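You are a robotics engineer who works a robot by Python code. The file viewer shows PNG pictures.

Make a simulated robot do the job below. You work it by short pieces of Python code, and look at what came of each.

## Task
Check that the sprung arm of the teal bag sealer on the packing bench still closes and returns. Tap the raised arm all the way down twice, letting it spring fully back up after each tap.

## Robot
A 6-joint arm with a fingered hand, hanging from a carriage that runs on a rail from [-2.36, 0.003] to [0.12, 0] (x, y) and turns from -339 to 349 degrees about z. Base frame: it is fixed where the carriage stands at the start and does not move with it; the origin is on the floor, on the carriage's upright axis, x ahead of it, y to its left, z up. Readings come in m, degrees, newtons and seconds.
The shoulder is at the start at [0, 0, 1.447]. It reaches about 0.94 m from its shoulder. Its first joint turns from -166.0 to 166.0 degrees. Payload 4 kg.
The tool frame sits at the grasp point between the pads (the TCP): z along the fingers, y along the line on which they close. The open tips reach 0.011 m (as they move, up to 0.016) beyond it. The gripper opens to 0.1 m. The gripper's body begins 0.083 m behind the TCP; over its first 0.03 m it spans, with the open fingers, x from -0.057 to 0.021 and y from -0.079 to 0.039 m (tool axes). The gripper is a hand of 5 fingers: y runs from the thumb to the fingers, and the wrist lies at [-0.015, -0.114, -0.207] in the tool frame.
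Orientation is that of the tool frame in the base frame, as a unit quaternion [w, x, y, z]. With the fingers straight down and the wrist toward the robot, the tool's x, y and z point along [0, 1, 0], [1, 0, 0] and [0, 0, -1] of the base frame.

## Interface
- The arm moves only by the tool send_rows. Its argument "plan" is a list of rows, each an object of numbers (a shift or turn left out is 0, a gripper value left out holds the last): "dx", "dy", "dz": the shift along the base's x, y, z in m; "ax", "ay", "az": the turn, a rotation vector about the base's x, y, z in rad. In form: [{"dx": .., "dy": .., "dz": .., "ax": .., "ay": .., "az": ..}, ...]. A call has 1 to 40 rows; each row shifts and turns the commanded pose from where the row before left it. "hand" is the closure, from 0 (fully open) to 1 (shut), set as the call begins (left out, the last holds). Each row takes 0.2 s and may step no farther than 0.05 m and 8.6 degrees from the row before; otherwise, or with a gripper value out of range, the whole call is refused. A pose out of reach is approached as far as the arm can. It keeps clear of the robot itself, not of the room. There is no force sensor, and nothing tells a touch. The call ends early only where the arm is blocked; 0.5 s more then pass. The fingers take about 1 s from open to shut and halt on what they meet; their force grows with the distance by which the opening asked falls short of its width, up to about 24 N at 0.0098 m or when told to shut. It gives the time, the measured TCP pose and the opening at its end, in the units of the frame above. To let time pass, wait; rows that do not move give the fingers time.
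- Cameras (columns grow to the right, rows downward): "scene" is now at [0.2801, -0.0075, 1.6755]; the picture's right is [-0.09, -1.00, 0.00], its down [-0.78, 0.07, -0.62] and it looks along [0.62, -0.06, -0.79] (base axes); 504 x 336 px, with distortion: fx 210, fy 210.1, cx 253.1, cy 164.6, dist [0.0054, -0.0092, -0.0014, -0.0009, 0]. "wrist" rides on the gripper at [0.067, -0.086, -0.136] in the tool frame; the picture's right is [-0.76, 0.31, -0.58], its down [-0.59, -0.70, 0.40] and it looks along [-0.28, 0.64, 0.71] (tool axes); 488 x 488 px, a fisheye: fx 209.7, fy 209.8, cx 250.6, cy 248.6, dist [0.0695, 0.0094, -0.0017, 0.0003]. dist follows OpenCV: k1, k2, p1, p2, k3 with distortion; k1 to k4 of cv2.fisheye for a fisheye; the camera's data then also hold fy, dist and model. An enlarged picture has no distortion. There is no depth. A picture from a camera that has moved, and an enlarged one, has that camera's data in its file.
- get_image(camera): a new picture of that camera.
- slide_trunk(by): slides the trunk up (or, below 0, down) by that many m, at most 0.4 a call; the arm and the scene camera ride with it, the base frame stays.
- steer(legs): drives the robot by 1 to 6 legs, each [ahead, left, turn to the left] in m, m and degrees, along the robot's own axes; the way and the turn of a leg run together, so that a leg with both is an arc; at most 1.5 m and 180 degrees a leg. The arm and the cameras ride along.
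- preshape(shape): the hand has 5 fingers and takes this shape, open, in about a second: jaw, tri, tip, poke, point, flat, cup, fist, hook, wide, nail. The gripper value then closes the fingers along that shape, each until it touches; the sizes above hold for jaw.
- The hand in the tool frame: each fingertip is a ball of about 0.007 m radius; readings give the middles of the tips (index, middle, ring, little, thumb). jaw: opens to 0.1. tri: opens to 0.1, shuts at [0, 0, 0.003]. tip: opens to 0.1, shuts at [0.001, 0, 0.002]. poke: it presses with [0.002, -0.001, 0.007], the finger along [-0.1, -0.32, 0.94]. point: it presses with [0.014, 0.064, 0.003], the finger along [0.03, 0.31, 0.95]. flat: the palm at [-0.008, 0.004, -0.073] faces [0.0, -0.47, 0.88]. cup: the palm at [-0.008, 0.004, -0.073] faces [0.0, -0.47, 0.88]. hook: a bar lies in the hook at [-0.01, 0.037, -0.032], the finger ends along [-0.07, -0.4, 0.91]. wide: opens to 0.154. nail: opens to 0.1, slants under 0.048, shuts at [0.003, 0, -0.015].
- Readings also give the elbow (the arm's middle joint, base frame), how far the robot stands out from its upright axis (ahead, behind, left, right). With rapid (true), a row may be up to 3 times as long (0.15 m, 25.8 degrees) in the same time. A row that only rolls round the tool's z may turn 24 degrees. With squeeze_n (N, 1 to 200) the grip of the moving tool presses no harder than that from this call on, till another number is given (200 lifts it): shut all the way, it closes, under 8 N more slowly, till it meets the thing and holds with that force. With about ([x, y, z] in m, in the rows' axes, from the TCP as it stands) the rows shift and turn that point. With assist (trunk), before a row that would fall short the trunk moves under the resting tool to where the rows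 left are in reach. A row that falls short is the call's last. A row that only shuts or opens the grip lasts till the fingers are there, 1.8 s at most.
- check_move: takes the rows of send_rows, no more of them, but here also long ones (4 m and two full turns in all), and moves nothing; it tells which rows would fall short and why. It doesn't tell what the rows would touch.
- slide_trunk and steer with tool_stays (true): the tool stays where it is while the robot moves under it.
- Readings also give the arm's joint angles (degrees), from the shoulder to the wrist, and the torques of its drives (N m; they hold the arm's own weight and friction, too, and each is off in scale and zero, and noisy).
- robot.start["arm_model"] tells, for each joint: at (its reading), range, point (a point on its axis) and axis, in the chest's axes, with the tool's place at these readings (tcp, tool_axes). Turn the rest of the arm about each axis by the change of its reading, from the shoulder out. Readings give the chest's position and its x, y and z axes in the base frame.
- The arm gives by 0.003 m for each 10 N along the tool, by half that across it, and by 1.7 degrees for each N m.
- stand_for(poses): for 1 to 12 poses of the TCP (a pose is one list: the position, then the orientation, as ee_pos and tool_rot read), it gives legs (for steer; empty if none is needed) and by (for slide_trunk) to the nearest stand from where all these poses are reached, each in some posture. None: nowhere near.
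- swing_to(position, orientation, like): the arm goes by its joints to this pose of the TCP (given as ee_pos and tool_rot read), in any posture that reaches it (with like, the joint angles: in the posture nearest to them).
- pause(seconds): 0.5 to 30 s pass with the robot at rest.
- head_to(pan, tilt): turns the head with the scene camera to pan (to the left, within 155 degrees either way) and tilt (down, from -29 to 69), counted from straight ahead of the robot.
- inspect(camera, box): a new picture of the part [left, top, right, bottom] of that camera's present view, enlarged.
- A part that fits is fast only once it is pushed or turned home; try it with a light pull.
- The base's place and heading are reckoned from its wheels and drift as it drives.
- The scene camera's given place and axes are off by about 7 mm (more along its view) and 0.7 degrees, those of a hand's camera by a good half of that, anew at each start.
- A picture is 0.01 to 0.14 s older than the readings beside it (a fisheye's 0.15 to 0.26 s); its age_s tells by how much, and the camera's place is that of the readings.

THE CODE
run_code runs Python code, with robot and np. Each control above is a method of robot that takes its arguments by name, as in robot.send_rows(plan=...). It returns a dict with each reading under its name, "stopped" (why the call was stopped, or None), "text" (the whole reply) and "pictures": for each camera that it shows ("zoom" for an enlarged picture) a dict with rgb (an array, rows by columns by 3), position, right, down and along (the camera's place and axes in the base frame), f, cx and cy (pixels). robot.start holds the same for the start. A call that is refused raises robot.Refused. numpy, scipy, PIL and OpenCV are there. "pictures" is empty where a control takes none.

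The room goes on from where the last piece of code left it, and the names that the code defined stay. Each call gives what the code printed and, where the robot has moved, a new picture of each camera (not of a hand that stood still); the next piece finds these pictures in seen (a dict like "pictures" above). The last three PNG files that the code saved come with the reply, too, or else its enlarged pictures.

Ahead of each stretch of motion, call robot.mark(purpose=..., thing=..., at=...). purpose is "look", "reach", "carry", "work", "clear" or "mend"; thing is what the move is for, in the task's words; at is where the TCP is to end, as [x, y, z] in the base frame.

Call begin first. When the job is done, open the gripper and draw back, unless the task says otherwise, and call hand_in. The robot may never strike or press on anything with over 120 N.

Request:
begin()

```text
The code runs in /workdir/runs/start0.
time_s: 0.0
ee_pos: [0.6455, -0.1542, 1.3731]
tool_rot: [0.001, 0.707, 0.707, 0.0]
grip_width: 0.0999
shape: jaw
fingertips: [[0.0058, 0.0548, -0.0001], [-0.0107, 0.0566, 0.0037], [-0.028, 0.057, 0.0006], [-0.0431, 0.0529, -0.0208], [0.0001, -0.0575, 0.0027]]
joint angles: [14.6, 65.5, 0.0, 82.4, 22.4, -113.4, -32.5]
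joint torques: [2.7, 38.36, -1.95, 6.62, -0.09, 0.39, 0.27]
elbow: [0.3423, -0.0896, 1.327]
trunk travel left (down, up): [-0.4, 0.2]
robot x, y, heading: [-0.002, -0.0025, 0.2]
stands out: [0.716, 0.094, 0.094, 0.222]
chest position: [0.0001, -0.0005, 1.4475]
chest axes: [[1.0, 0.0, 0.0], [0.0, 1.0, 0.0], [0.0, 0.0, 1.0]]
head pan, tilt: [-5.3, 51.8]
at 0 s; pictures: scene, wrist
```

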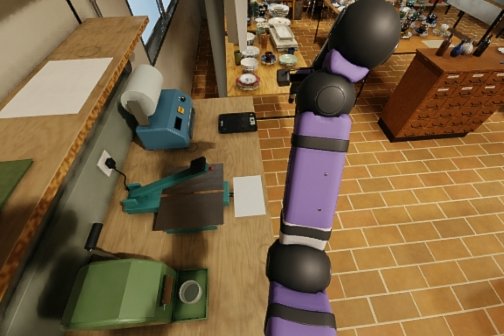

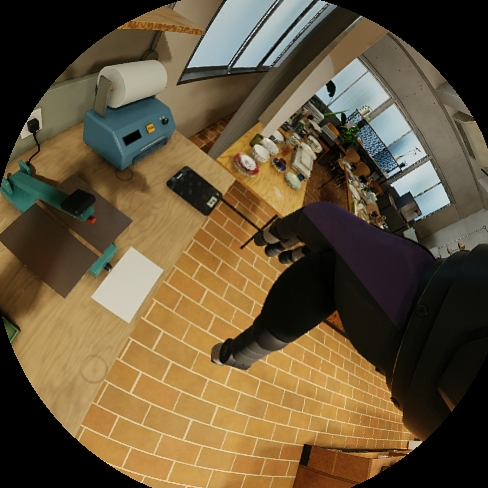

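```python
import numpy as np, cv2, json
from PIL import Image
print(robot.start.keys())
for k,v in robot.start.items():
    if k not in('pictures','text'): print(k,v)
for c,p in robot.start['pictures'].items():
    print(c,{k:v for k,v in p.items() if k!='rgb'})
z1=robot.inspect(camera='scene',box=[110,135,250,250])
print(z1['text'])
z2=robot.inspect(camera='wrist',box=[0,160,140,300])
print(z2['text'])
for z in (z1,z2):
    for c,p in z['pictures'].items():
        print(c,p['rgb'].shape,{k:v for k,v in p.items() if k!='rgb'})
```

```text
dict_keys(['stopped', 'text', 'time_s', 'ee_pos', 'tool_rot', 'grip_width', 'shape', 'fingertips', 'joint angles', 'joint torques', 'elbow', 'trunk travel left (down, up)', 'robot x, y, heading', 'stands out', 'chest position', 'chest axes', 'head pan, tilt', 'pictures', 'arm_model'])
stopped None
time_s 0.0
ee_pos [0.6455, -0.1542, 1.3731]
tool_rot [0.001, 0.707, 0.707, 0.0]
grip_width 0.0999
shape jaw
fingertips [[0.0058, 0.0548, -0.0001], [-0.0107, 0.0566, 0.0037], [-0.028, 0.057, 0.0006], [-0.0431, 0.0529, -0.0208], [0.0001, -0.0575, 0.0027]]
joint angles [14.6, 65.5, 0.0, 82.4, 22.4, -113.4, -32.5]
joint torques [2.7, 38.36, -1.95, 6.62, -0.09, 0.39, 0.27]
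elbow [0.3423, -0.0896, 1.327]
trunk travel left (down, up) [-0.4, 0.2]
robot x, y, heading [-0.002, -0.0025, 0.2]
stands out [0.716, 0.094, 0.094, 0.222]
chest position [0.0001, -0.0005, 1.4475]
chest axes [[1.0, 0.0, 0.0], [0.0, 1.0, 0.0], [0.0, 0.0, 1.0]]
head pan, tilt [-5.3, 51.8]
arm_model {'at': [14.58, 65.47, 0.0, 82.4, 22.44, -113.36, -32.49], 'range': [[-164.0, 164.0], [-66.0, 124.0], [0.0, 0.0], [2.0, 147.0], [-84.0, 84.0], [-115.0, 115.0], [-172.0, 172.0]], 'point': [[0.0, 0.0, 0.1028], [0.0, 0.0, 0.0], [0.098, -0.0255, -0.0462], [0.3419, -0.0889, -0.12], [0.5011, -0.1303, 0.0715], [0.5308, -0.1688, 0.1327], [0.5729, -0.1688, 0.0768]], 'axis': [[0.0, 0.0, -1.0], [-0.2517, -0.9678, 0.0], [0.0, 0.0, 0.0], [-0.2517, -0.9678, 0.0], [0.8196, -0.2131, -0.5319], [-0.4291, -0.8434, -0.3233], [0.6018, -0.0001, -0.7987]], 'slides': [False, False, False, False, False, False, False], 'tcp': [0.645, -0.1539, -0.0743], 'tool_axes': [[0.0001, 1.0, 0.0], [1.0, -0.0001, 0.0], [0.0, 0.0, -1.0]]}
scene {'position': array([ 0.2801, -0.0075,  1.6755]), 'right': array([-0.0923, -0.9957,  0.    ]), 'down': array([-0.7822,  0.0725, -0.6187]), 'along': array([ 0.6161, -0.0571, -0.7856]), 'f': 210.0, 'cx': 253.1, 'cy': 164.6, 'fy': 210.1, 'dist': array([ 0.0054, -0.0092, -0.0014, -0.0009,  0.    ]), 'model': 'radial', 'age_s': 0.037}
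wrist {'position': array([ 0.559 , -0.0862,  1.5087]), 'right': array([ 0.3069, -0.7566,  0.5774]), 'down': array([-0.7029, -0.5893, -0.3985]), 'along': array([ 0.6417, -0.2835, -0.7126]), 'f': 209.7, 'cx': 250.6, 'cy': 248.6, 'fy': 209.8, 'dist': array([ 0.0695,  0.0094, -0.0017,  0.0003]), 'model': 'fisheye', 'age_s': 0.184}
2.88 times; it has an f, cx and cy of its own
0.91 times; it has an f, cx and cy of its own
zoom (332, 504, 3) {'position': array([ 0.2801, -0.0075,  1.6755]), 'right': array([-0.0923, -0.9957,  0.    ]), 'down': array([-0.7822,  0.0725, -0.6187]), 'along': array([ 0.6161, -0.0571, -0.7856]), 'f': 605.4, 'cx': 462.5, 'cy': 85.1, 'age_s': 0.037}
zoom (488, 488, 3) {'position': array([ 0.559 , -0.0862,  1.5087]), 'right': array([ 0.3069, -0.7566,  0.5774]), 'down': array([-0.7029, -0.5893, -0.3985]), 'along': array([ 0.6417, -0.2835, -0.7126]), 'f': 191.3, 'cx': 410.1, 'cy': 410.1, 'age_s': 0.184}
at 0 s; pictures: 002_zoom.png, 003_zoom.png
```

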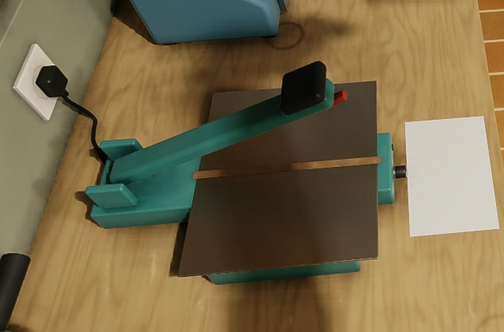

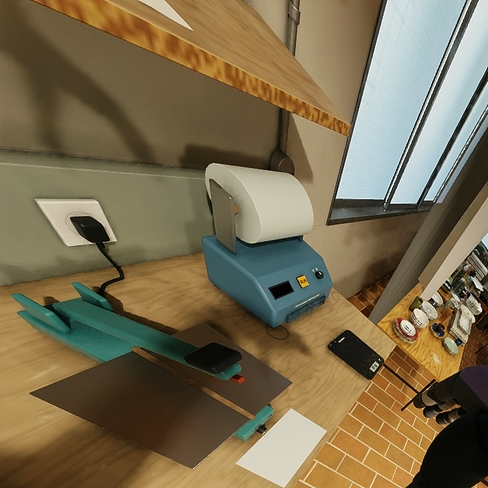

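```python
Z={}
def zoom(cam,box,name):
    z=robot.inspect(camera=cam,box=box)
    p=z['pictures']['zoom']; Z[name]=p
    im=Image.fromarray(p['rgb']); im=im.resize((im.width*2,im.height*2),Image.LANCZOS); im.save(name+'.png')
    print(name,z['text'],p['rgb'].shape,{k:v for k,v in p.items() if k!='rgb'})
    return p
zoom('scene',[160,145,244,201],'s1')
zoom('wrist',[55,180,125,285],'w1')
zoom('scene',[110,165,194,221],'s2')
```

```text
s1 5.92 times; it has an f, cx and cy of its own (332, 504, 3) {'position': array([ 0.2801, -0.0075,  1.6755]), 'right': array([-0.0923, -0.9957,  0.    ]), 'down': array([-0.7822,  0.0725, -0.6187]), 'along': array([ 0.6161, -0.0571, -0.7856]), 'f': 1244.0, 'cx': 554.1, 'cy': 115.9, 'age_s': 0.037}
w1 3.48 times; it has an f, cx and cy of its own (488, 488, 3) {'position': array([ 0.559 , -0.0862,  1.5087]), 'right': array([ 0.3069, -0.7566,  0.5774]), 'down': array([-0.7029, -0.5893, -0.3985]), 'along': array([ 0.6417, -0.2835, -0.7126]), 'f': 730.1, 'cx': 945.0, 'cy': 321.7, 'age_s': 0.184}
s2 5.91 times; it has an f, cx and cy of its own (332, 504, 3) {'position': array([ 0.2801, -0.0075,  1.6755]), 'right': array([-0.0923, -0.9957,  0.    ]), 'down': array([-0.7822,  0.0725, -0.6187]), 'along': array([ 0.6161, -0.0571, -0.7856]), 'f': 1242.1, 'cx': 849.3, 'cy': -2.7, 'age_s': 0.037}
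at 0 s; pictures: s1.png, w1.png, s2.png
```

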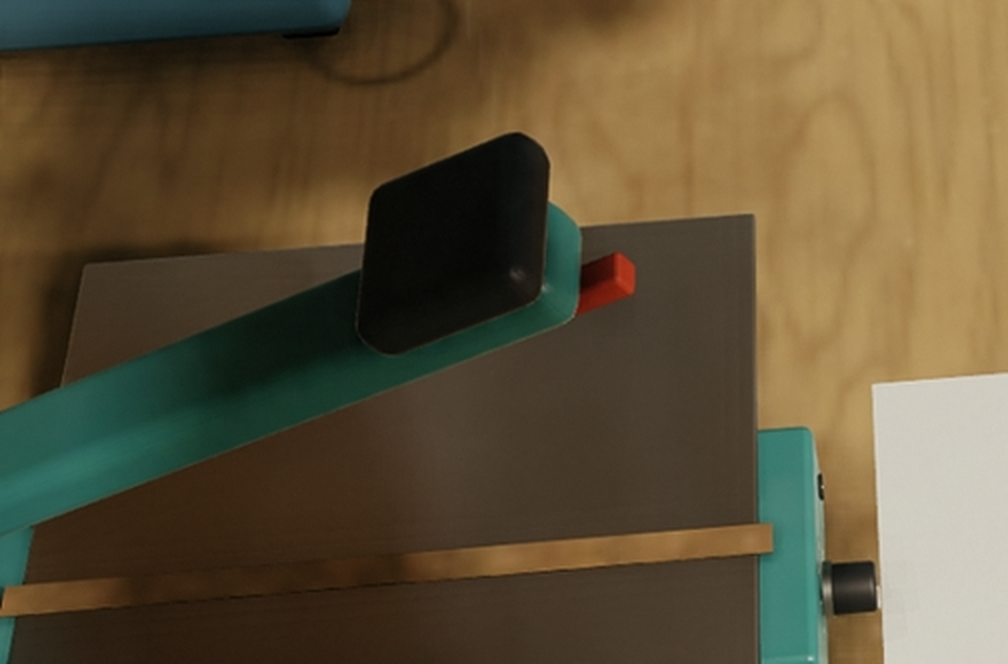

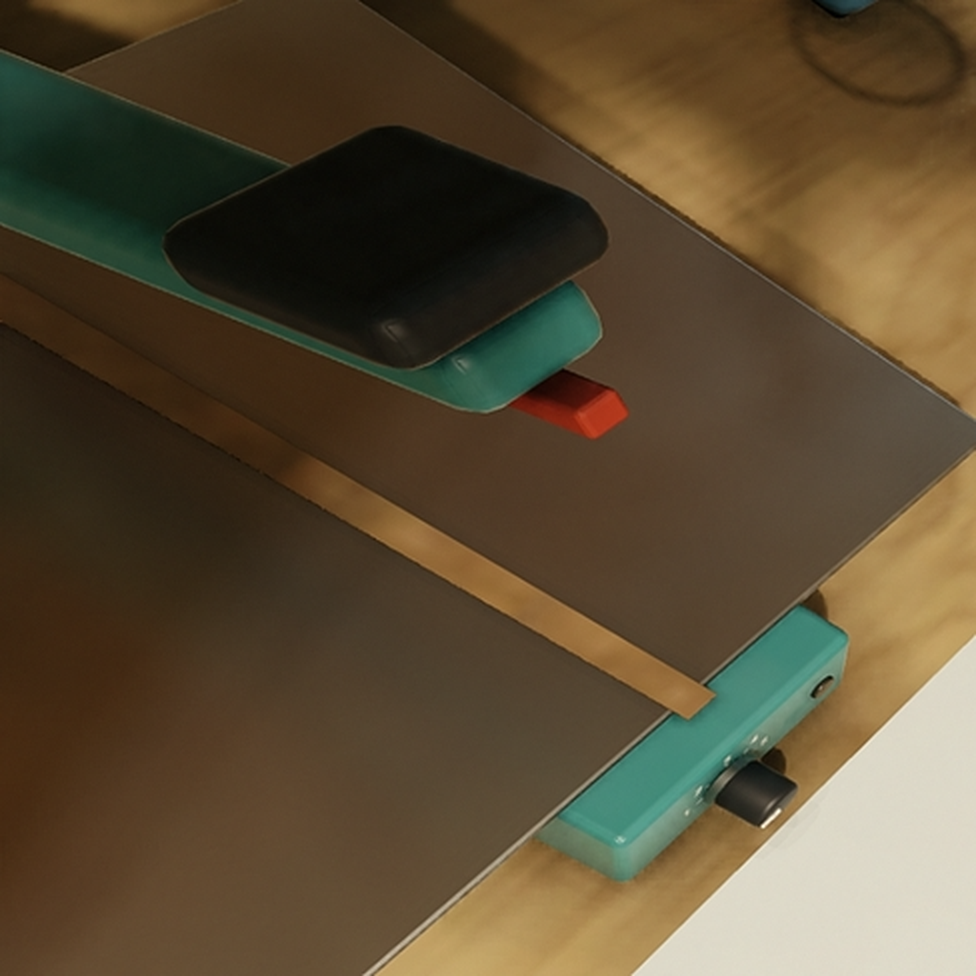

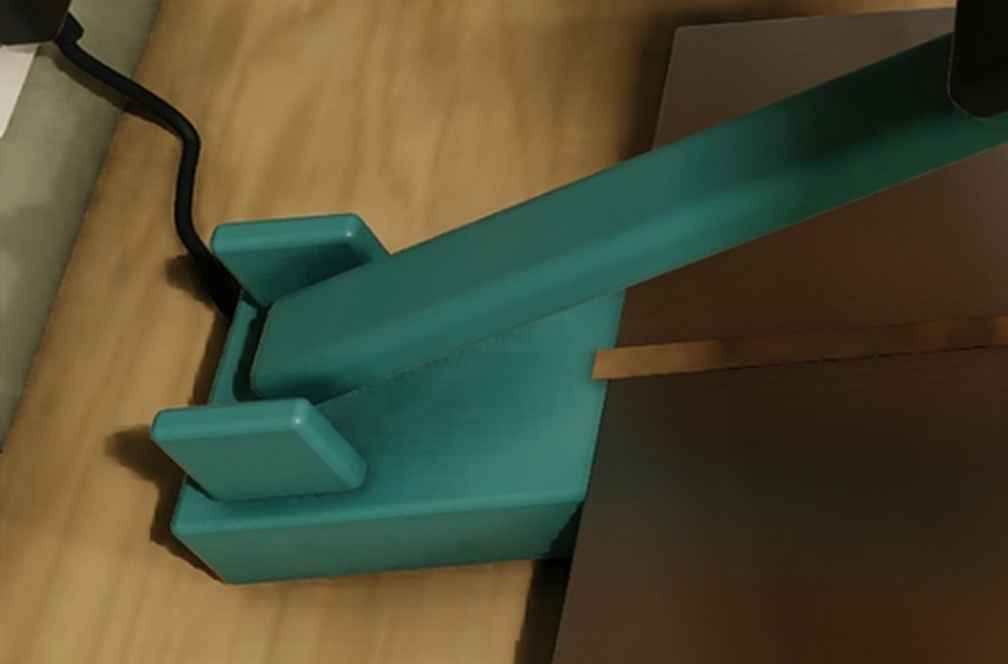

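```python
zoom('wrist',[0,155,70,235],'w2')
zoom('wrist',[0,190,140,310],'w3')
zoom('scene',[145,155,275,240],'s3')
```

```text
w2 1.13 times; it has an f, cx and cy of its own (488, 488, 3) {'position': array([ 0.559 , -0.0862,  1.5087]), 'right': array([ 0.3069, -0.7566,  0.5774]), 'down': array([-0.7029, -0.5893, -0.3985]), 'along': array([ 0.6417, -0.2835, -0.7126]), 'f': 236.5, 'cx': 507.0, 'cy': 507.0, 'age_s': 0.184}
w3 1.62 times; it has an f, cx and cy of its own (488, 488, 3) {'position': array([ 0.559 , -0.0862,  1.5087]), 'right': array([ 0.3069, -0.7566,  0.5774]), 'down': array([-0.7029, -0.5893, -0.3985]), 'along': array([ 0.6417, -0.2835, -0.7126]), 'f': 340.5, 'cx': 681.6, 'cy': 239.7, 'age_s': 0.184}
s3 3.88 times; it has an f, cx and cy of its own (332, 504, 3) {'position': array([ 0.2801, -0.0075,  1.6755]), 'right': array([-0.0923, -0.9957,  0.    ]), 'down': array([-0.7822,  0.0725, -0.6187]), 'along': array([ 0.6161, -0.0571, -0.7856]), 'f': 814.7, 'cx': 418.8, 'cy': 38.0, 'age_s': 0.037}
at 0 s; pictures: w2.png, w3.png, s3.png
```

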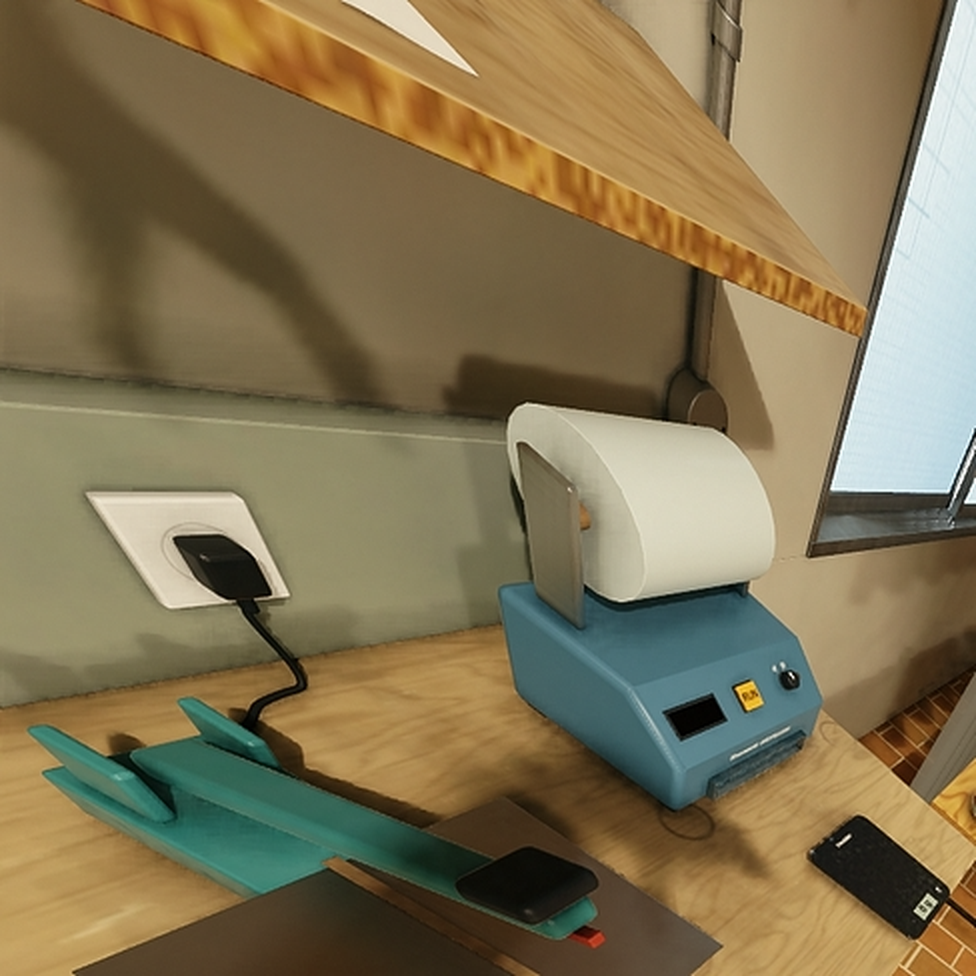

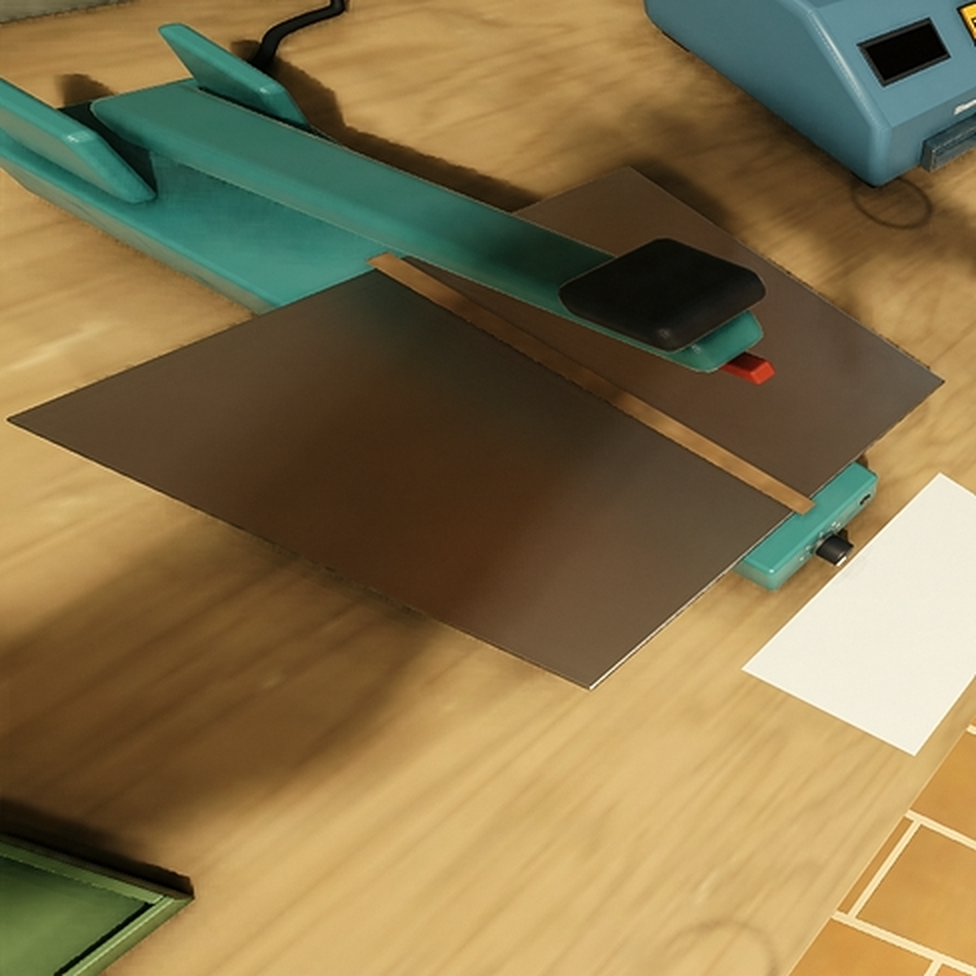

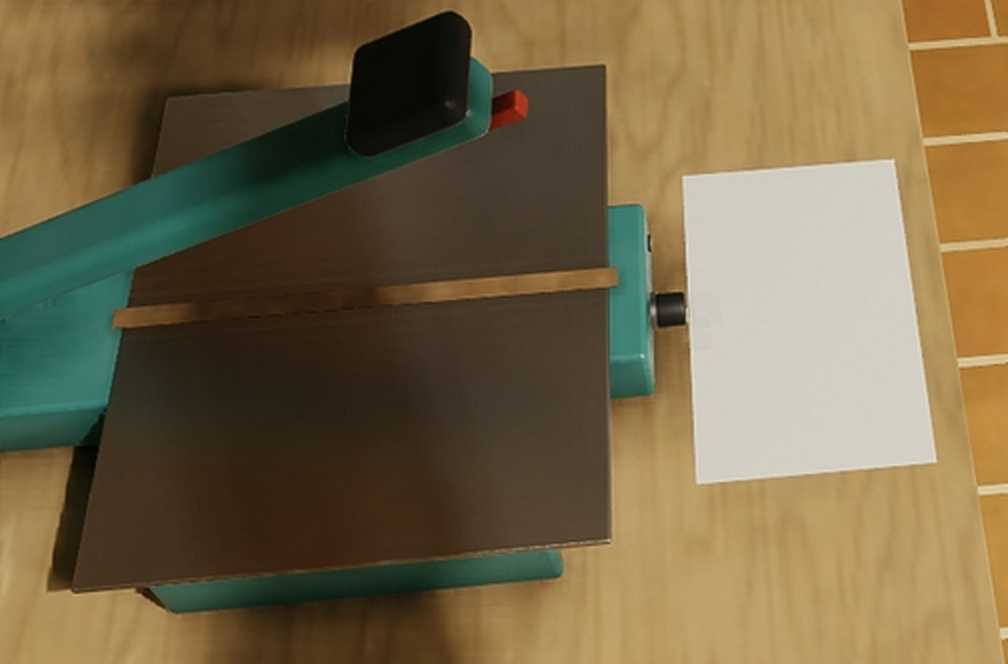

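```python
def ray(n,uv,s=2):
    p=Z[n]; u=(uv[0]+.5)/s-.5; v=(uv[1]+.5)/s-.5
    d=np.array(p['along'])+np.array(p['right'])*(u-p['cx'])/p['f']+np.array(p['down'])*(v-p['cy'])/p['f']
    return np.array(p['position']),d/np.linalg.norm(d)
def tri(*obs):
    A=np.zeros((3,3));b=np.zeros(3);R=[]
    for n,uv in obs:
        o,d=ray(n,uv);M=np.eye(3)-np.outer(d,d);A+=M;b+=M@o;R.append((o,M))
    x=np.linalg.solve(A,b)
    return x,[round(float(np.linalg.norm(M@(x-o))),4) for o,M in R]
def proj(n,X,s=2):
    p=Z[n];d=np.array(X)-p['position'];z=d@p['along']
    return np.array([(p['f']*(d@p['right'])/z+p['cx']+.5)*s-.5,(p['f']*(d@p['down'])/z+p['cy']+.5)*s-.5])
def onz(n,uv,z):
    o,d=ray(n,uv);return o+d*(z-o[2])/d[2]
np.set_printoptions(precision=4,suppress=True)
pts={
'plate far-right':[('s3',(605,65)),('w3',(943,381))],
'plate far-left':[('s3',(168,97)),('w3',(629,166))],
'plate near-right':[('s3',(611,541)),('w3',(590,688))],
'plate near-left':[('s3',(73,589)),('w3',(7,419))],
'paper fl':[('s3',(683,176)),('w3',(940,474))],
'paper nl':[('s3',(697,484)),('w3',(743,669))],
'paper nr':[('s3',(936,461)),('w3',(915,755))],
'strip end far':[('s1',(772,523)),('w1',(716,695))],
'strip end near':[('s1',(773,552)),('w1',(690,719))],
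'strip start near':[('s2',(592,379)),('w3',(368,262))],
'red top near':[('s1',(615,274)),('w1',(580,409))],
'red top far':[('s1',(618,253)),('w1',(609,389))],
'red bot near':[('s1',(634,292)),('w1',(594,438))],
'red bot far':[('s1',(635,265)),('w1',(628,413))],
'pad corner hl':[('s1',(518,274)),('w1',(391,328))],
'arm corner hl':[('s1',(546,290)),('w1',(459,364))],
'cheek near front':[('s2',(299,417)),('w3',(74,138))],
'cheek far back':[('s2',(216,232)),('w3',(164,29))],
'cheek near back':[('s2',(156,418)),('w2',(32,731))],
'base corner':[('s3',(644,356)),('w1',(620,840))],
}
P={}
for k,o in pts.items():
    P[k],e=tri(*o);print(k,P[k],e)
```

```text
plate far-right [0.8726 0.0686 0.942 ] [0.0043, 0.0043]
plate far-left [0.8804 0.3208 0.9313] [0.0037, 0.0037]
plate near-right [0.5901 0.0684 0.9375] [0.0029, 0.0029]
plate near-left [0.5896 0.3163 0.9369] [0.0029, 0.0029]
paper fl [0.8235 0.0283 0.8961] [0.0046, 0.0046]
paper nl [0.637  0.0287 0.8886] [0.0036, 0.0036]
paper nr [ 0.6359 -0.0943  0.8954] [0.0033, 0.0033]
strip end far [0.7377 0.0627 0.9407] [0.004, 0.004]
strip end near [0.7278 0.0629 0.9382] [0.0038, 0.0038]
strip start near [0.7298 0.3253 0.9319] [0.0033, 0.0033]
red top near [0.7338 0.0935 1.0899] [0.004, 0.004]
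red top far [0.7418 0.0932 1.0899] [0.0036, 0.0036]
red bot near [0.7321 0.089  1.083 ] [0.0038, 0.0038]
red bot far [0.7421 0.0891 1.0831] [0.0037, 0.0037]
pad corner hl [0.7149 0.1162 1.1176] [0.0034, 0.0034]
arm corner hl [0.7239 0.1123 1.0978] [0.0035, 0.0035]
cheek near front [0.6976 0.3951 0.977 ] [0.0025, 0.0025]
cheek far back [0.7655 0.4352 0.9825] [0.004, 0.004]
cheek near back [0.6954 0.4335 0.9841] [0.0043, 0.0043]
base corner [0.6873 0.0507 0.9353] [0.0035, 0.0035]
at 0 s; pictures: none, as the robot has not moved
```

```python
zoom('scene',[205,60,345,153],'s4')
zoom('wrist',[155,150,295,270],'w4')
zoom('scene',[0,0,210,140],'s5')
```

```text
s4 3.58 times; it has an f, cx and cy of its own (332, 504, 3) {'position': array([ 0.2801, -0.0075,  1.6755]), 'right': array([-0.0923, -0.9957,  0.    ]), 'down': array([-0.7822,  0.0725, -0.6187]), 'along': array([ 0.6161, -0.0571, -0.7856]), 'f': 750.8, 'cx': 173.5, 'cy': 372.9, 'age_s': 0.037}
w4 3.14 times; it has an f, cx and cy of its own (488, 488, 3) {'position': array([ 0.559 , -0.0862,  1.5087]), 'right': array([ 0.3069, -0.7566,  0.5774]), 'down': array([-0.7029, -0.5893, -0.3985]), 'along': array([ 0.6417, -0.2835, -0.7126]), 'f': 658.2, 'cx': 338.1, 'cy': 382.5, 'age_s': 0.184}
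s5 2.30 times; it has an f, cx and cy of its own (332, 504, 3) {'position': array([ 0.2801, -0.0075,  1.6755]), 'right': array([-0.0923, -0.9957,  0.    ]), 'down': array([-0.7822,  0.0725, -0.6187]), 'along': array([ 0.6161, -0.0571, -0.7856]), 'f': 483.3, 'cx': 600.2, 'cy': 387.7, 'age_s': 0.037}
at 0 s; pictures: s4.png, w4.png, s5.png
```

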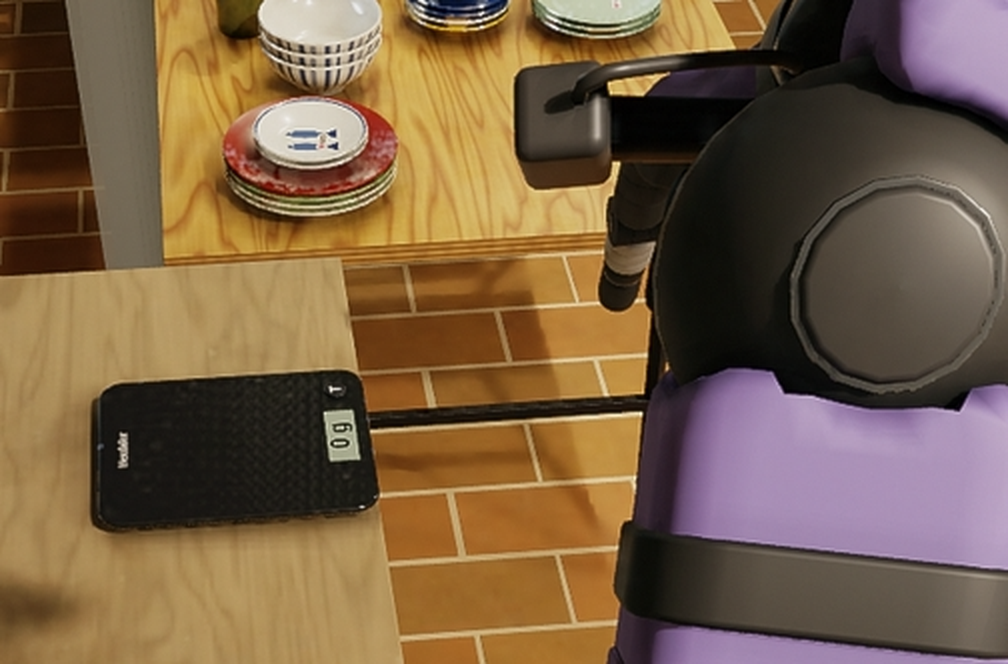

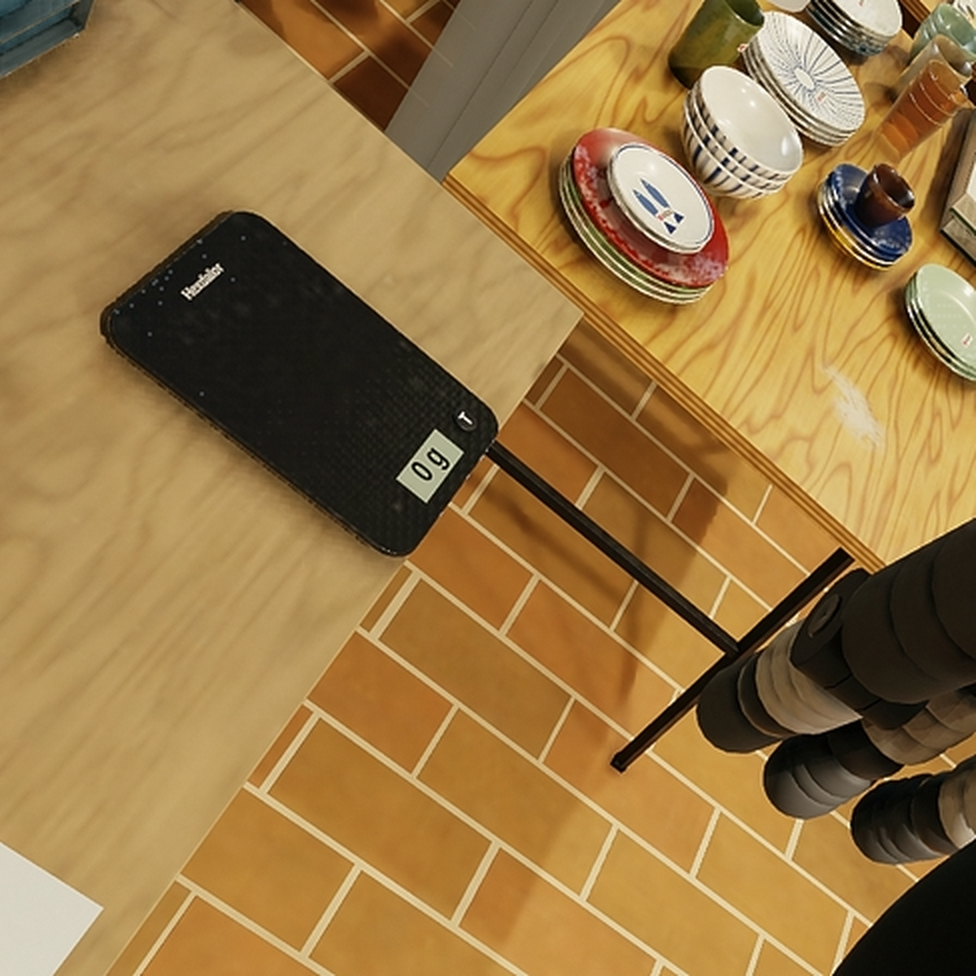

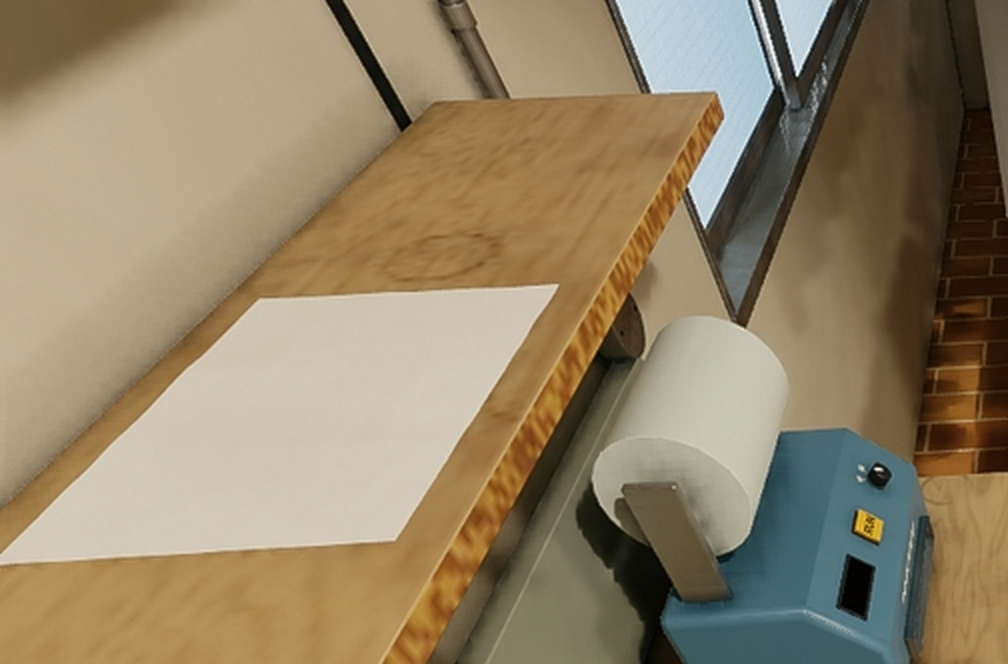

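```python
from scipy.spatial.transform import Rotation as Rot
from scipy.optimize import least_squares
pts['shelf corner']=[('s5',(716,93)),('w2',(866,308))]
pts['shelf paper']=[('s5',(558,284)),('w2',(478,75))]
pts['bench corner']=[('s4',(341,258)),('w4',(583,313))]
pts['scale T']=[('s4',(336,390)),('w4',(465,419))]
pts['leg joint plate']=[('s4',(310,137)),('w4',(657,205))]
pts['RUN']=[('s5',(869,526)),('w2',(749,695))]
for k in ['shelf corner','shelf paper','bench corner','scale T','RUN','leg joint plate']:
    P[k],e=tri(*pts[k]);print(k,P[k],e)
print(robot.start['text'])
def Rtool(yaw,tilt):
    R0=np.array([[0,1,0],[1,0,0],[0,0,-1.]]).T
    return (Rot.from_euler('z',yaw,degrees=True)*Rot.from_euler('y',-tilt,degrees=True)).as_matrix()@R0
def q2R(q): return Rot.from_quat([q[1],q[2],q[3],q[0]]).as_matrix()
def row(dp,rv=(0,0,0)): return dict(dx=float(dp[0]),dy=float(dp[1]),dz=float(dp[2]),ax=float(rv[0]),ay=float(rv[1]),az=float(rv[2]))
p0=np.array(robot.start['ee_pos']);R0=q2R(robot.start['tool_rot'])
for yaw,tilt in [(0,19),(30,19),(45,19),(60,19),(90,19),(30,10)]:
    R=Rtool(yaw,tilt)
    rv=Rot.from_matrix(R@R0.T).as_rotvec()
    h=np.array([0.735,0.155,1.16])
    r=robot.check_move(plan=[row(h-p0,rv),row([0,-0.02,-0.06]),row([0,-0.025,-0.12])])
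    print(yaw,tilt,'finger',R@np.array([-.1,-.32,.94]),r['text'])
```

```text
shelf corner [1.405  0.3554 1.3516] [0.0014, 0.0014]
shelf paper [1.0083 0.3775 1.3561] [0.0006, 0.0006]
bench corner [ 1.3668 -0.1073  0.9384] [0.0077, 0.0077]
scale T [ 1.1866 -0.0873  0.9486] [0.0059, 0.0059]
RUN [1.2017 0.2806 0.9918] [0.0045, 0.0045]
leg joint plate [ 1.7409 -0.1085  0.8268] [0.0131, 0.0131]
time_s: 0.0
ee_pos: [0.6455, -0.1542, 1.3731]
tool_rot: [0.001, 0.707, 0.707, 0.0]
grip_width: 0.0999
shape: jaw
fingertips: [[0.0058, 0.0548, -0.0001], [-0.0107, 0.0566, 0.0037], [-0.028, 0.057, 0.0006], [-0.0431, 0.0529, -0.0208], [0.0001, -0.0575, 0.0027]]
joint angles: [14.6, 65.5, 0.0, 82.4, 22.4, -113.4, -32.5]
joint torques: [2.7, 38.36, -1.95, 6.62, -0.09, 0.39, 0.27]
elbow: [0.3423, -0.0896, 1.327]
trunk travel left (down, up): [-0.4, 0.2]
robot x, y, heading: [-0.002, -0.0025, 0.2]
stands out: [0.716, 0.094, 0.094, 0.222]
chest position: [0.0001, -0.0005, 1.4475]
chest axes: [[1.0, 0.0, 0.0], [0.0, 1.0, 0.0], [0.0, 0.0, 1.0]]
head pan, tilt: [-5.3, 51.8]
0 19 finger [ 0.0035 -0.1    -0.993 ] would fall short: row 1, 2, 3 (row 1: the arm can't take that pose from this posture; short by 0.153 m and 7.0 degrees; another posture of the arm reaches the last pose; with assist the robot looks for a place from which the rows are in reach)
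fingertips at the last pose, as now bent (base frame): [[0.787, 0.116, 0.998], [0.79, 0.099, 0.994], [0.788, 0.082, 0.998], [0.778, 0.067, 1.017], [0.681, 0.11, 0.958]]
30 19 finger [ 0.053  -0.0849 -0.993 ] would fall short: row 1, 2, 3 (row 1: the arm would meet the robot's body; short by 0.252 m and 23.0 degrees; another posture of the arm reaches the last pose; with assist the robot looks for a place from which the rows are in reach)
fingertips at the last pose, as now bent (base frame): [[0.777, 0.142, 0.998], [0.788, 0.128, 0.994], [0.795, 0.113, 0.998], [0.794, 0.095, 1.017], [0.688, 0.083, 0.958]]
45 19 finger [ 0.0732 -0.0683 -0.993 ] would fall short: row 1, 2, 3 (row 1: the arm would meet the robot's body; short by 0.299 m and 37.0 degrees; the last pose is in reach with the trunk moved by -0.15 m; with assist the robot looks for a place from which the rows are in reach)
fingertips at the last pose, as now bent (base frame): [[0.767, 0.151, 0.998], [0.781, 0.142, 0.994], [0.792, 0.129, 0.998], [0.796, 0.111, 1.017], [0.696, 0.072, 0.958]]
60 19 finger [ 0.0883 -0.047  -0.993 ] would fall short: row 1, 2, 3 (row 1: the arm would meet the robot's body; short by 0.324 m and 53.0 degrees; no clear posture reaches the last pose from here; with assist the robot looks for a place from which the rows are in reach)
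fingertips at the last pose, as now bent (base frame): [[0.755, 0.158, 0.998], [0.772, 0.153, 0.994], [0.786, 0.143, 0.998], [0.793, 0.126, 1.017], [0.708, 0.064, 0.958]]
90 19 finger [ 0.1     0.0035 -0.993 ] would fall short: row 1, 2, 3 (row 1: the arm would meet the robot's body; short by 0.348 m and 83.0 degrees; no clear posture reaches the last pose from here; with assist the robot looks for a place from which the rows are in reach)
fingertips at the last pose, as now bent (base frame): [[0.729, 0.162, 0.998], [0.746, 0.166, 0.994], [0.763, 0.164, 0.998], [0.778, 0.154, 1.017], [0.734, 0.056, 0.958]]
30 10 finger [-0.0816 -0.1626 -0.9813] would fall short: row 1, 2, 3 (row 1: the arm would meet the robot's body; short by 0.225 m and 19.0 degrees; another posture of the arm reaches the last pose; with assist the robot looks for a place from which the rows are in reach)
fingertips at the last pose, as now bent (base frame): [[0.778, 0.143, 0.989], [0.789, 0.129, 0.986], [0.797, 0.114, 0.99], [0.798, 0.097, 1.01], [0.685, 0.082, 0.967]]
at 0 s; pictures: scene, wrist
```

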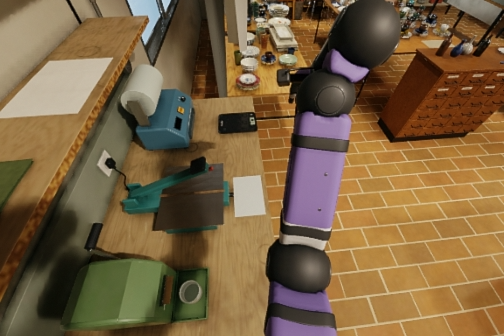

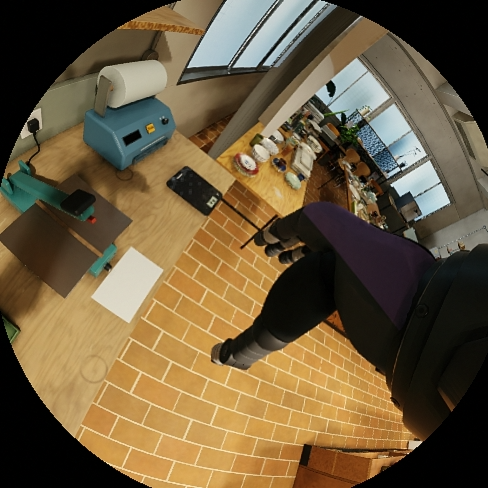

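```python
am=robot.start['arm_model']
q0=np.array(am['at']);rng=np.array(am['range']);AP=np.array(am['point']);AX=np.array(am['axis'])
idx=[0,1,3,4,5,6]
def fk(q,chest=np.array([0,0,1.4475]),allp=False):
    R=np.eye(3);t=np.zeros(3);out=[]
    for i in idx:
        out.append(R@AP[i]+t+chest)
        Ri=Rot.from_rotvec(AX[i]/np.linalg.norm(AX[i])*np.radians(q[i]-q0[i])).as_matrix()
        t=t+R@(AP[i]-Ri@AP[i]);R=R@Ri
    p=R@np.array(am['tcp'])+t+chest;Rt=R@np.array(am['tool_axes']).T
    return (p,Rt,out) if allp else (p,Rt)
def ik(p,R,qs,chest=np.array([0,0,1.4475])):
    def f(x):
        q=np.zeros(7);q[idx]=x;pp,RR=fk(q,chest)
        return np.r_[pp-p,0.2*Rot.from_matrix(RR@R.T).as_rotvec()]
    s=least_squares(f,np.clip(qs[idx],rng[idx,0]+.01,rng[idx,1]-.01),bounds=(rng[idx,0],rng[idx,1]))
    q=np.zeros(7);q[idx]=s.x
    return q,np.linalg.norm(s.fun)
np.set_printoptions(precision=3,suppress=True,linewidth=160)
way=[np.array([0.735,0.155,1.16]),np.array([0.735,0.135,1.10]),np.array([0.735,0.11,0.98])]
for yaw in (-45,-30,-15,0,15,30):
  for tilt in (0,19,30):
    R=Rtool(yaw,tilt);rv=Rot.from_matrix(R@R0.T).as_rotvec();q=q0.copy();worst=0
    for s in np.linspace(0.1,1,10):
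        q,e=ik(p0+s*(way[0]-p0),Rot.from_rotvec(rv*s).as_matrix()@R0,q);worst=max(worst,e)
    qa=q.copy()
    for w in way[1:]:
        q,e=ik(w,R,q)
    print(yaw,tilt,round(worst,4),qa.round(0),q.round(0),round(e,4))
```

```text
-45 0 0.0779 [ -10.   64.    0.   52.  -84. -113.  135.] [  -5.   50.    0.   59.  -84. -107.  136.] 0.1497
-45 19 0.1072 [ -11.   60.    0.   62.  -84. -115.  132.] [  -8.   48.    0.   63.  -84. -115.  138.] 0.1762
-45 30 0.1334 [ -10.   57.    0.   68.  -84. -115.  129.] [  -8.   47.    0.   67.  -84. -115.  136.] 0.1978
-30 0 0.0774 [  -8.   62.    0.   57.  -84. -106.  119.] [-17.  64.   0.   9.  34. -39.  18.] 0.0055
-30 19 0.1046 [ -11.   57.    0.   68.  -84. -113.  119.] [  -5.   46.    0.   70.  -84. -107.  120.] 0.1817
-30 30 0.1277 [ -11.   55.    0.   74.  -84. -115.  118.] [  -7.   45.    0.   73.  -84. -112.  122.] 0.2028
-15 0 0.0439 [-21.  64.   0.  43.  57. -65. -24.] [-15.  52.   0.  33.  27. -49.   4.] 0.0
-15 19 0.0361 [-25.  49.   0.  65.  56. -50. -24.] [-18.  39.   0.  50.  33. -33.   1.] 0.0
-15 30 0.0293 [-26.  42.   0.  71.  51. -39. -20.] [-20.  35.   0.  50.  34. -19.   3.] 0.0
0 0 0.0097 [-17.  58.   0.  55.  39. -74. -24.] [-10.  48.   0.  41.  10. -52.   0.] 0.0
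0 19 0.0 [-18.  43.   0.  76.  31. -60. -17.] [-11.  34.   0.  58.  12. -36.  -1.] 0.0
0 30 0.0 [-18.  36.   0.  81.  26. -48. -12.] [-12.  29.   0.  60.  12. -22.   0.] 0.0
15 0 0.0093 [ -8.  56.   0.  59. -19. -77.  13.] [ -5.  49.   0.  39. -10. -51.  -1.] 0.0
15 19 0.0124 [ -8.  41.   0.  77. -13. -62.   8.] [ -3.  35.   0.  57. -12. -36.   0.] 0.0
15 30 0.0109 [ -8.  35.   0.  83. -10. -50.   5.] [ -3.  30.   0.  59. -12. -22.  -0.] 0.0
30 0 0.0303 [ -2.  62.   0.  45. -47. -68.  22.] [ -1.  58.   0.  21. -24. -43.  -7.] 0.0
30 19 0.043 [  0.  47.   0.  68. -45. -54.  21.] [  3.  42.   0.  44. -32. -31.  -2.] 0.0
30 30 0.0818 [  1.  40.   0.  74. -40. -43.  17.] [  5.  38.   0.  45. -33. -17.  -4.] 0.0
at 0 s; pictures: none, as the robot has not moved
```

```python
np.set_printoptions(precision=4,suppress=True,linewidth=160)
def camproj(n,X,dl):
    p=Z[n];Rc=np.array([p['right'],p['down'],p['along']]).T
    pos=p['position']+Rc@dl[:3];Rc=Rc@Rot.from_rotvec(dl[3:]).as_matrix()
    d=Rc.T@(X-pos)
    return np.array([(p['f']*d[0]/d[2]+p['cx']+.5)*2-.5,(p['f']*d[1]/d[2]+p['cy']+.5)*2-.5])
def ba(pts,loose=()):
    keys=list(pts);X0=np.array([tri(*pts[k])[0] for k in keys])
    def f(x):
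        D={'s':x[:6],'w':x[6:12]};X=dict(zip(keys,x[12:].reshape(-1,3)));r=[]
        r+=list(x[:3]/[.005,.005,.008])+list(x[3:6]/np.radians(.5))+list(x[6:9]/[.003,.003,.005])+list(x[9:12]/np.radians(.3))
        for k in keys:
            sg=5 if k in loose else 1.5
            for n,uv in pts[k]: r+=list((camproj(n,X[k],D[n[0]])-uv)/sg)
        for grp in (['plate far-right','plate far-left','plate near-right','plate near-left'],['paper fl','paper nl','paper nr','bench corner'],['strip end far','strip end near','strip start near']):
            z=np.array([X[k][2] for k in grp]);r+=list((z-z.mean())/0.0007)
        return np.array(r)
    s=least_squares(f,np.r_[np.zeros(12),X0.ravel()],loss='soft_l1')
    return s,dict(zip(keys,s.x[12:].reshape(-1,3)))
s,X=ba(pts,loose=('pad corner hl','arm corner hl','cheek near front','cheek far back','cheek near back','base corner','leg joint plate'))
print(s.cost,s.x[:3],np.degrees(s.x[3:6]),s.x[6:9],np.degrees(s.x[9:12]))
for k in X: print(k,X[k],[ (camproj(n,X[k],s.x[:6] if n[0]=='s' else s.x[6:12])-uv).round(1) for n,uv in pts[k]])
Rw=Rtool(15,19)
qh,e=ik(np.array([0.735,0.155,1.17]),Rw,np.array([-8,41,0,77,-13,-62,8.]));print(qh,e)
for t in np.linspace(0,1,6):
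    p,R,o=fk(q0+t*(qh-q0),allp=True);print(p,o[2],o[4])
```

```text
6.476390031365047 [ 0.0071 -0.0021 -0.0037] [-0.657  -0.1455  0.2264] [-0.0019 -0.0005  0.0002] [0.059  0.2251 0.0078]
plate far-right [0.8843 0.0708 0.9181] [array([-0.2,  0.1]), array([0.2, 0. ])]
plate far-left [0.8858 0.3256 0.918 ] [array([ 0.3, -0.3]), array([-0.4, -0. ])]
plate near-right [0.5912 0.0701 0.918 ] [array([-0.5, -0.9]), array([-0. ,  1.3])]
plate near-left [0.5912 0.3251 0.9182] [array([-0.3,  0.5]), array([ 0.3, -0.1])]
paper fl [0.8378 0.0304 0.8629] [array([0.3, 0.6]), array([ 0.1, -1.1])]
paper nl [0.6406 0.03   0.8628] [array([ 0.4, -0.4]), array([-0.6, -0.1])]
paper nr [ 0.6411 -0.0978  0.8629] [array([0.2, 0.2]), array([-0.1, -0.3])]
strip end far [0.7449 0.0651 0.9166] [array([-0. ,  1.3]), array([ 0.5, -0.6])]
strip end near [0.7338 0.0648 0.9164] [array([ 0.1, -0.3]), array([-0.2,  0.1])]
strip start near [0.7338 0.3321 0.9163] [array([ 0.3, -0.3]), array([-0.5, -0.1])]
red top near [0.7356 0.0935 1.0816] [array([0.7, 0.5]), array([-0.1, -0.7])]
red top far [0.7436 0.0931 1.082 ] [array([-0.6, -0.5]), array([0.1, 0.6])]
red bot near [0.7341 0.0891 1.0741] [array([0.1, 0.1]), array([-0. , -0.1])]
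red bot far [0.7442 0.0891 1.0745] [array([-0.3, -0.2]), array([0. , 0.3])]
pad corner hl [0.7156 0.1159 1.1117] [array([-0.4, -0.4]), array([0. , 0.4])]
arm corner hl [0.7252 0.1123 1.0906] [array([-0.6, -0.5]), array([0. , 0.6])]
cheek near front [0.7006 0.4027 0.9636] [array([-0.2, -0.3]), array([-0.1,  0.6])]
cheek far back [0.7708 0.444  0.9692] [array([1.1, 1.7]), array([ 0.6, -3.8])]
cheek near back [0.7005 0.4442 0.9696] [array([1. , 1.4]), array([ 0.5, -4.8])]
base corner [0.6923 0.0525 0.9127] [array([-0.5, -0.2]), array([0.1, 0.3])]
shelf corner [1.3646 0.3357 1.3579] [array([ 0.2, -0.5]), array([-0.7,  0.2])]
shelf paper [0.9978 0.3673 1.3584] [array([ 0.1, -0.6]), array([-0.4,  0.3])]
bench corner [ 1.466  -0.1161  0.8629] [array([-0.8,  0.5]), array([0.8, 0.1])]
scale T [ 1.2476 -0.0928  0.8907] [array([-0.2, -0.2]), array([0. , 0.2])]
leg joint plate [ 1.8926 -0.1186  0.7304] [array([-0.2,  2.6]), array([ 1.8, -1.5])]
RUN [1.1984 0.2778 0.9896] [array([-0.1, -0.4]), array([-0.2,  0.4])]
[ -7.6172  42.1282   0.      78.0376 -13.9164 -63.7142   8.3818] 3.223090311867003e-10
[ 0.645  -0.1539  1.3732] [ 0.3419 -0.0889  1.3275] [ 0.5308 -0.1688  1.5802]
[ 0.6808 -0.1187  1.3309] [ 0.337  -0.0602  1.2991] [ 0.5582 -0.1205  1.5336]
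[ 0.7119 -0.0698  1.2902] [ 0.3275 -0.0327  1.2718] [ 0.5764 -0.0682  1.4845]
[ 0.7344 -0.0067  1.2501] [ 0.3137 -0.0069  1.2456] [ 0.5847 -0.0136  1.4335]
[0.7437 0.0693 1.21  ] [0.2958 0.0165 1.2207] [0.5825 0.0415 1.3813]
[0.735 0.155 1.17 ] [0.2744 0.0367 1.1974] [0.5695 0.0952 1.3285]
at 0 s; pictures: none, as the robot has not moved
```

```python
def R2q(R):
    q=Rot.from_matrix(R).as_quat();return [float(q[3]),float(q[0]),float(q[1]),float(q[2])]
hover=np.array([0.739,0.16,1.165])
qh,e=ik(hover,Rw,qh)
robot.mark(purpose='reach',thing='raised arm of the teal bag sealer',at=hover.tolist())
r=robot.preshape(shape='poke');print(r['text'])
r=robot.swing_to(position=hover.tolist(),orientation=R2q(Rw),like=[float(v) for v in qh]);print(r['text'])
rh=r
```

```text
time_s: 1.6
ee_pos: [0.6454, -0.1543, 1.3731]
tool_rot: [0.001, 0.707, 0.707, 0.0]
grip_width: 0.0
shape: poke
fingertips: [[0.0021, 0.0083, 0.0016], [-0.0087, -0.0104, -0.0287], [-0.0251, -0.0134, -0.0337], [-0.036, -0.0128, -0.0412], [0.0106, 0.0007, -0.0353]]
joint angles: [14.6, 65.4, 0.0, 82.4, 22.5, -113.4, -32.5]
joint torques: [2.59, 38.62, -2.06, 6.15, -0.04, 0.37, 0.26]
elbow: [0.3423, -0.0896, 1.327]
trunk travel left (down, up): [-0.4, 0.2]
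robot x, y, heading: [-0.002, -0.0025, 0.2]
stands out: [0.688, 0.094, 0.094, 0.222]
chest position: [0.0001, -0.0005, 1.4475]
chest axes: [[1.0, 0.0, 0.0], [0.0, 1.0, 0.0], [0.0, 0.0, 1.0]]
head pan, tilt: [-5.3, 51.8]
time_s: 3.6
ee_pos: [0.738, 0.1605, 1.1643]
tool_rot: [0.098, 0.601, 0.783, 0.13]
grip_width: 0.0
shape: poke
fingertips: [[0.0031, 0.0017, -0.0003], [-0.0082, -0.0112, -0.033], [-0.0236, -0.0154, -0.0408], [-0.0346, -0.0165, -0.0481], [0.0075, -0.0035, -0.0391]]
joint angles: [-8.3, 42.6, 0.0, 76.2, -12.1, -62.8, 7.1]
joint torques: [3.31, 35.38, -1.91, 9.16, 0.31, 0.87, 0.28]
elbow: [0.2753, 0.0383, 1.1982]
trunk travel left (down, up): [-0.4, 0.2]
robot x, y, heading: [-0.002, -0.0025, 0.2]
stands out: [0.774, 0.094, 0.204, 0.094]
chest position: [0.0001, -0.0004, 1.4475]
chest axes: [[1.0, 0.0, 0.0], [0.0, 1.0, 0.0001], [0.0, -0.0001, 1.0]]
head pan, tilt: [-5.3, 51.8]
at 4 s; pictures: scene, wrist
```

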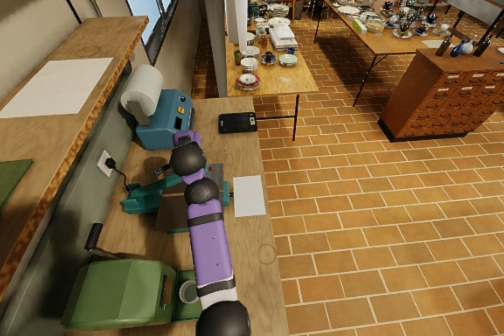

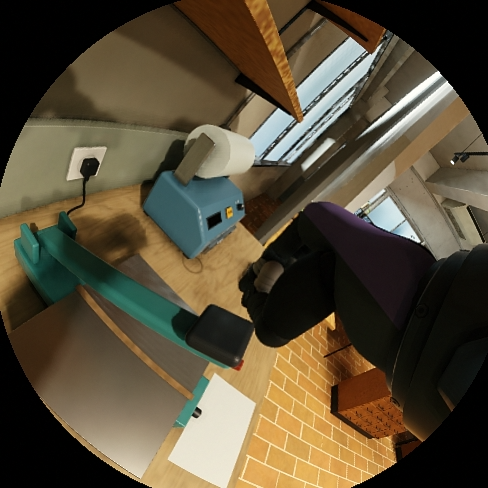

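```python
zoom('wrist',[160,295,270,440],'h1')
zoom('wrist',[10,205,130,325],'h2')
zoom('wrist',[110,340,270,488],'h3')
```

```text
h1 2.27 times; it has an f, cx and cy of its own (488, 488, 3) {'position': array([0.6005, 0.1943, 1.2653]), 'right': array([ 0.2985, -0.7051,  0.6431]), 'down': array([-0.3666, -0.7069, -0.6049]), 'along': array([ 0.8812, -0.0552, -0.4696]), 'f': 476.1, 'cx': 356.4, 'cy': -107.2, 'age_s': 0.189}
h2 1.88 times; it has an f, cx and cy of its own (488, 488, 3) {'position': array([0.6005, 0.1943, 1.2653]), 'right': array([ 0.2985, -0.7051,  0.6431]), 'down': array([-0.3666, -0.7069, -0.6049]), 'along': array([ 0.8812, -0.0552, -0.4696]), 'f': 394.7, 'cx': 737.0, 'cy': 191.1, 'age_s': 0.189}
h3 1.02 times; it has an f, cx and cy of its own (488, 488, 3) {'position': array([0.6005, 0.1943, 1.2653]), 'right': array([ 0.2985, -0.7051,  0.6431]), 'down': array([-0.3666, -0.7069, -0.6049]), 'along': array([ 0.8812, -0.0552, -0.4696]), 'f': 213.4, 'cx': 457.5, 'cy': 30.1, 'age_s': 0.189}
at 4 s; pictures: h1.png, h2.png, h3.png
```

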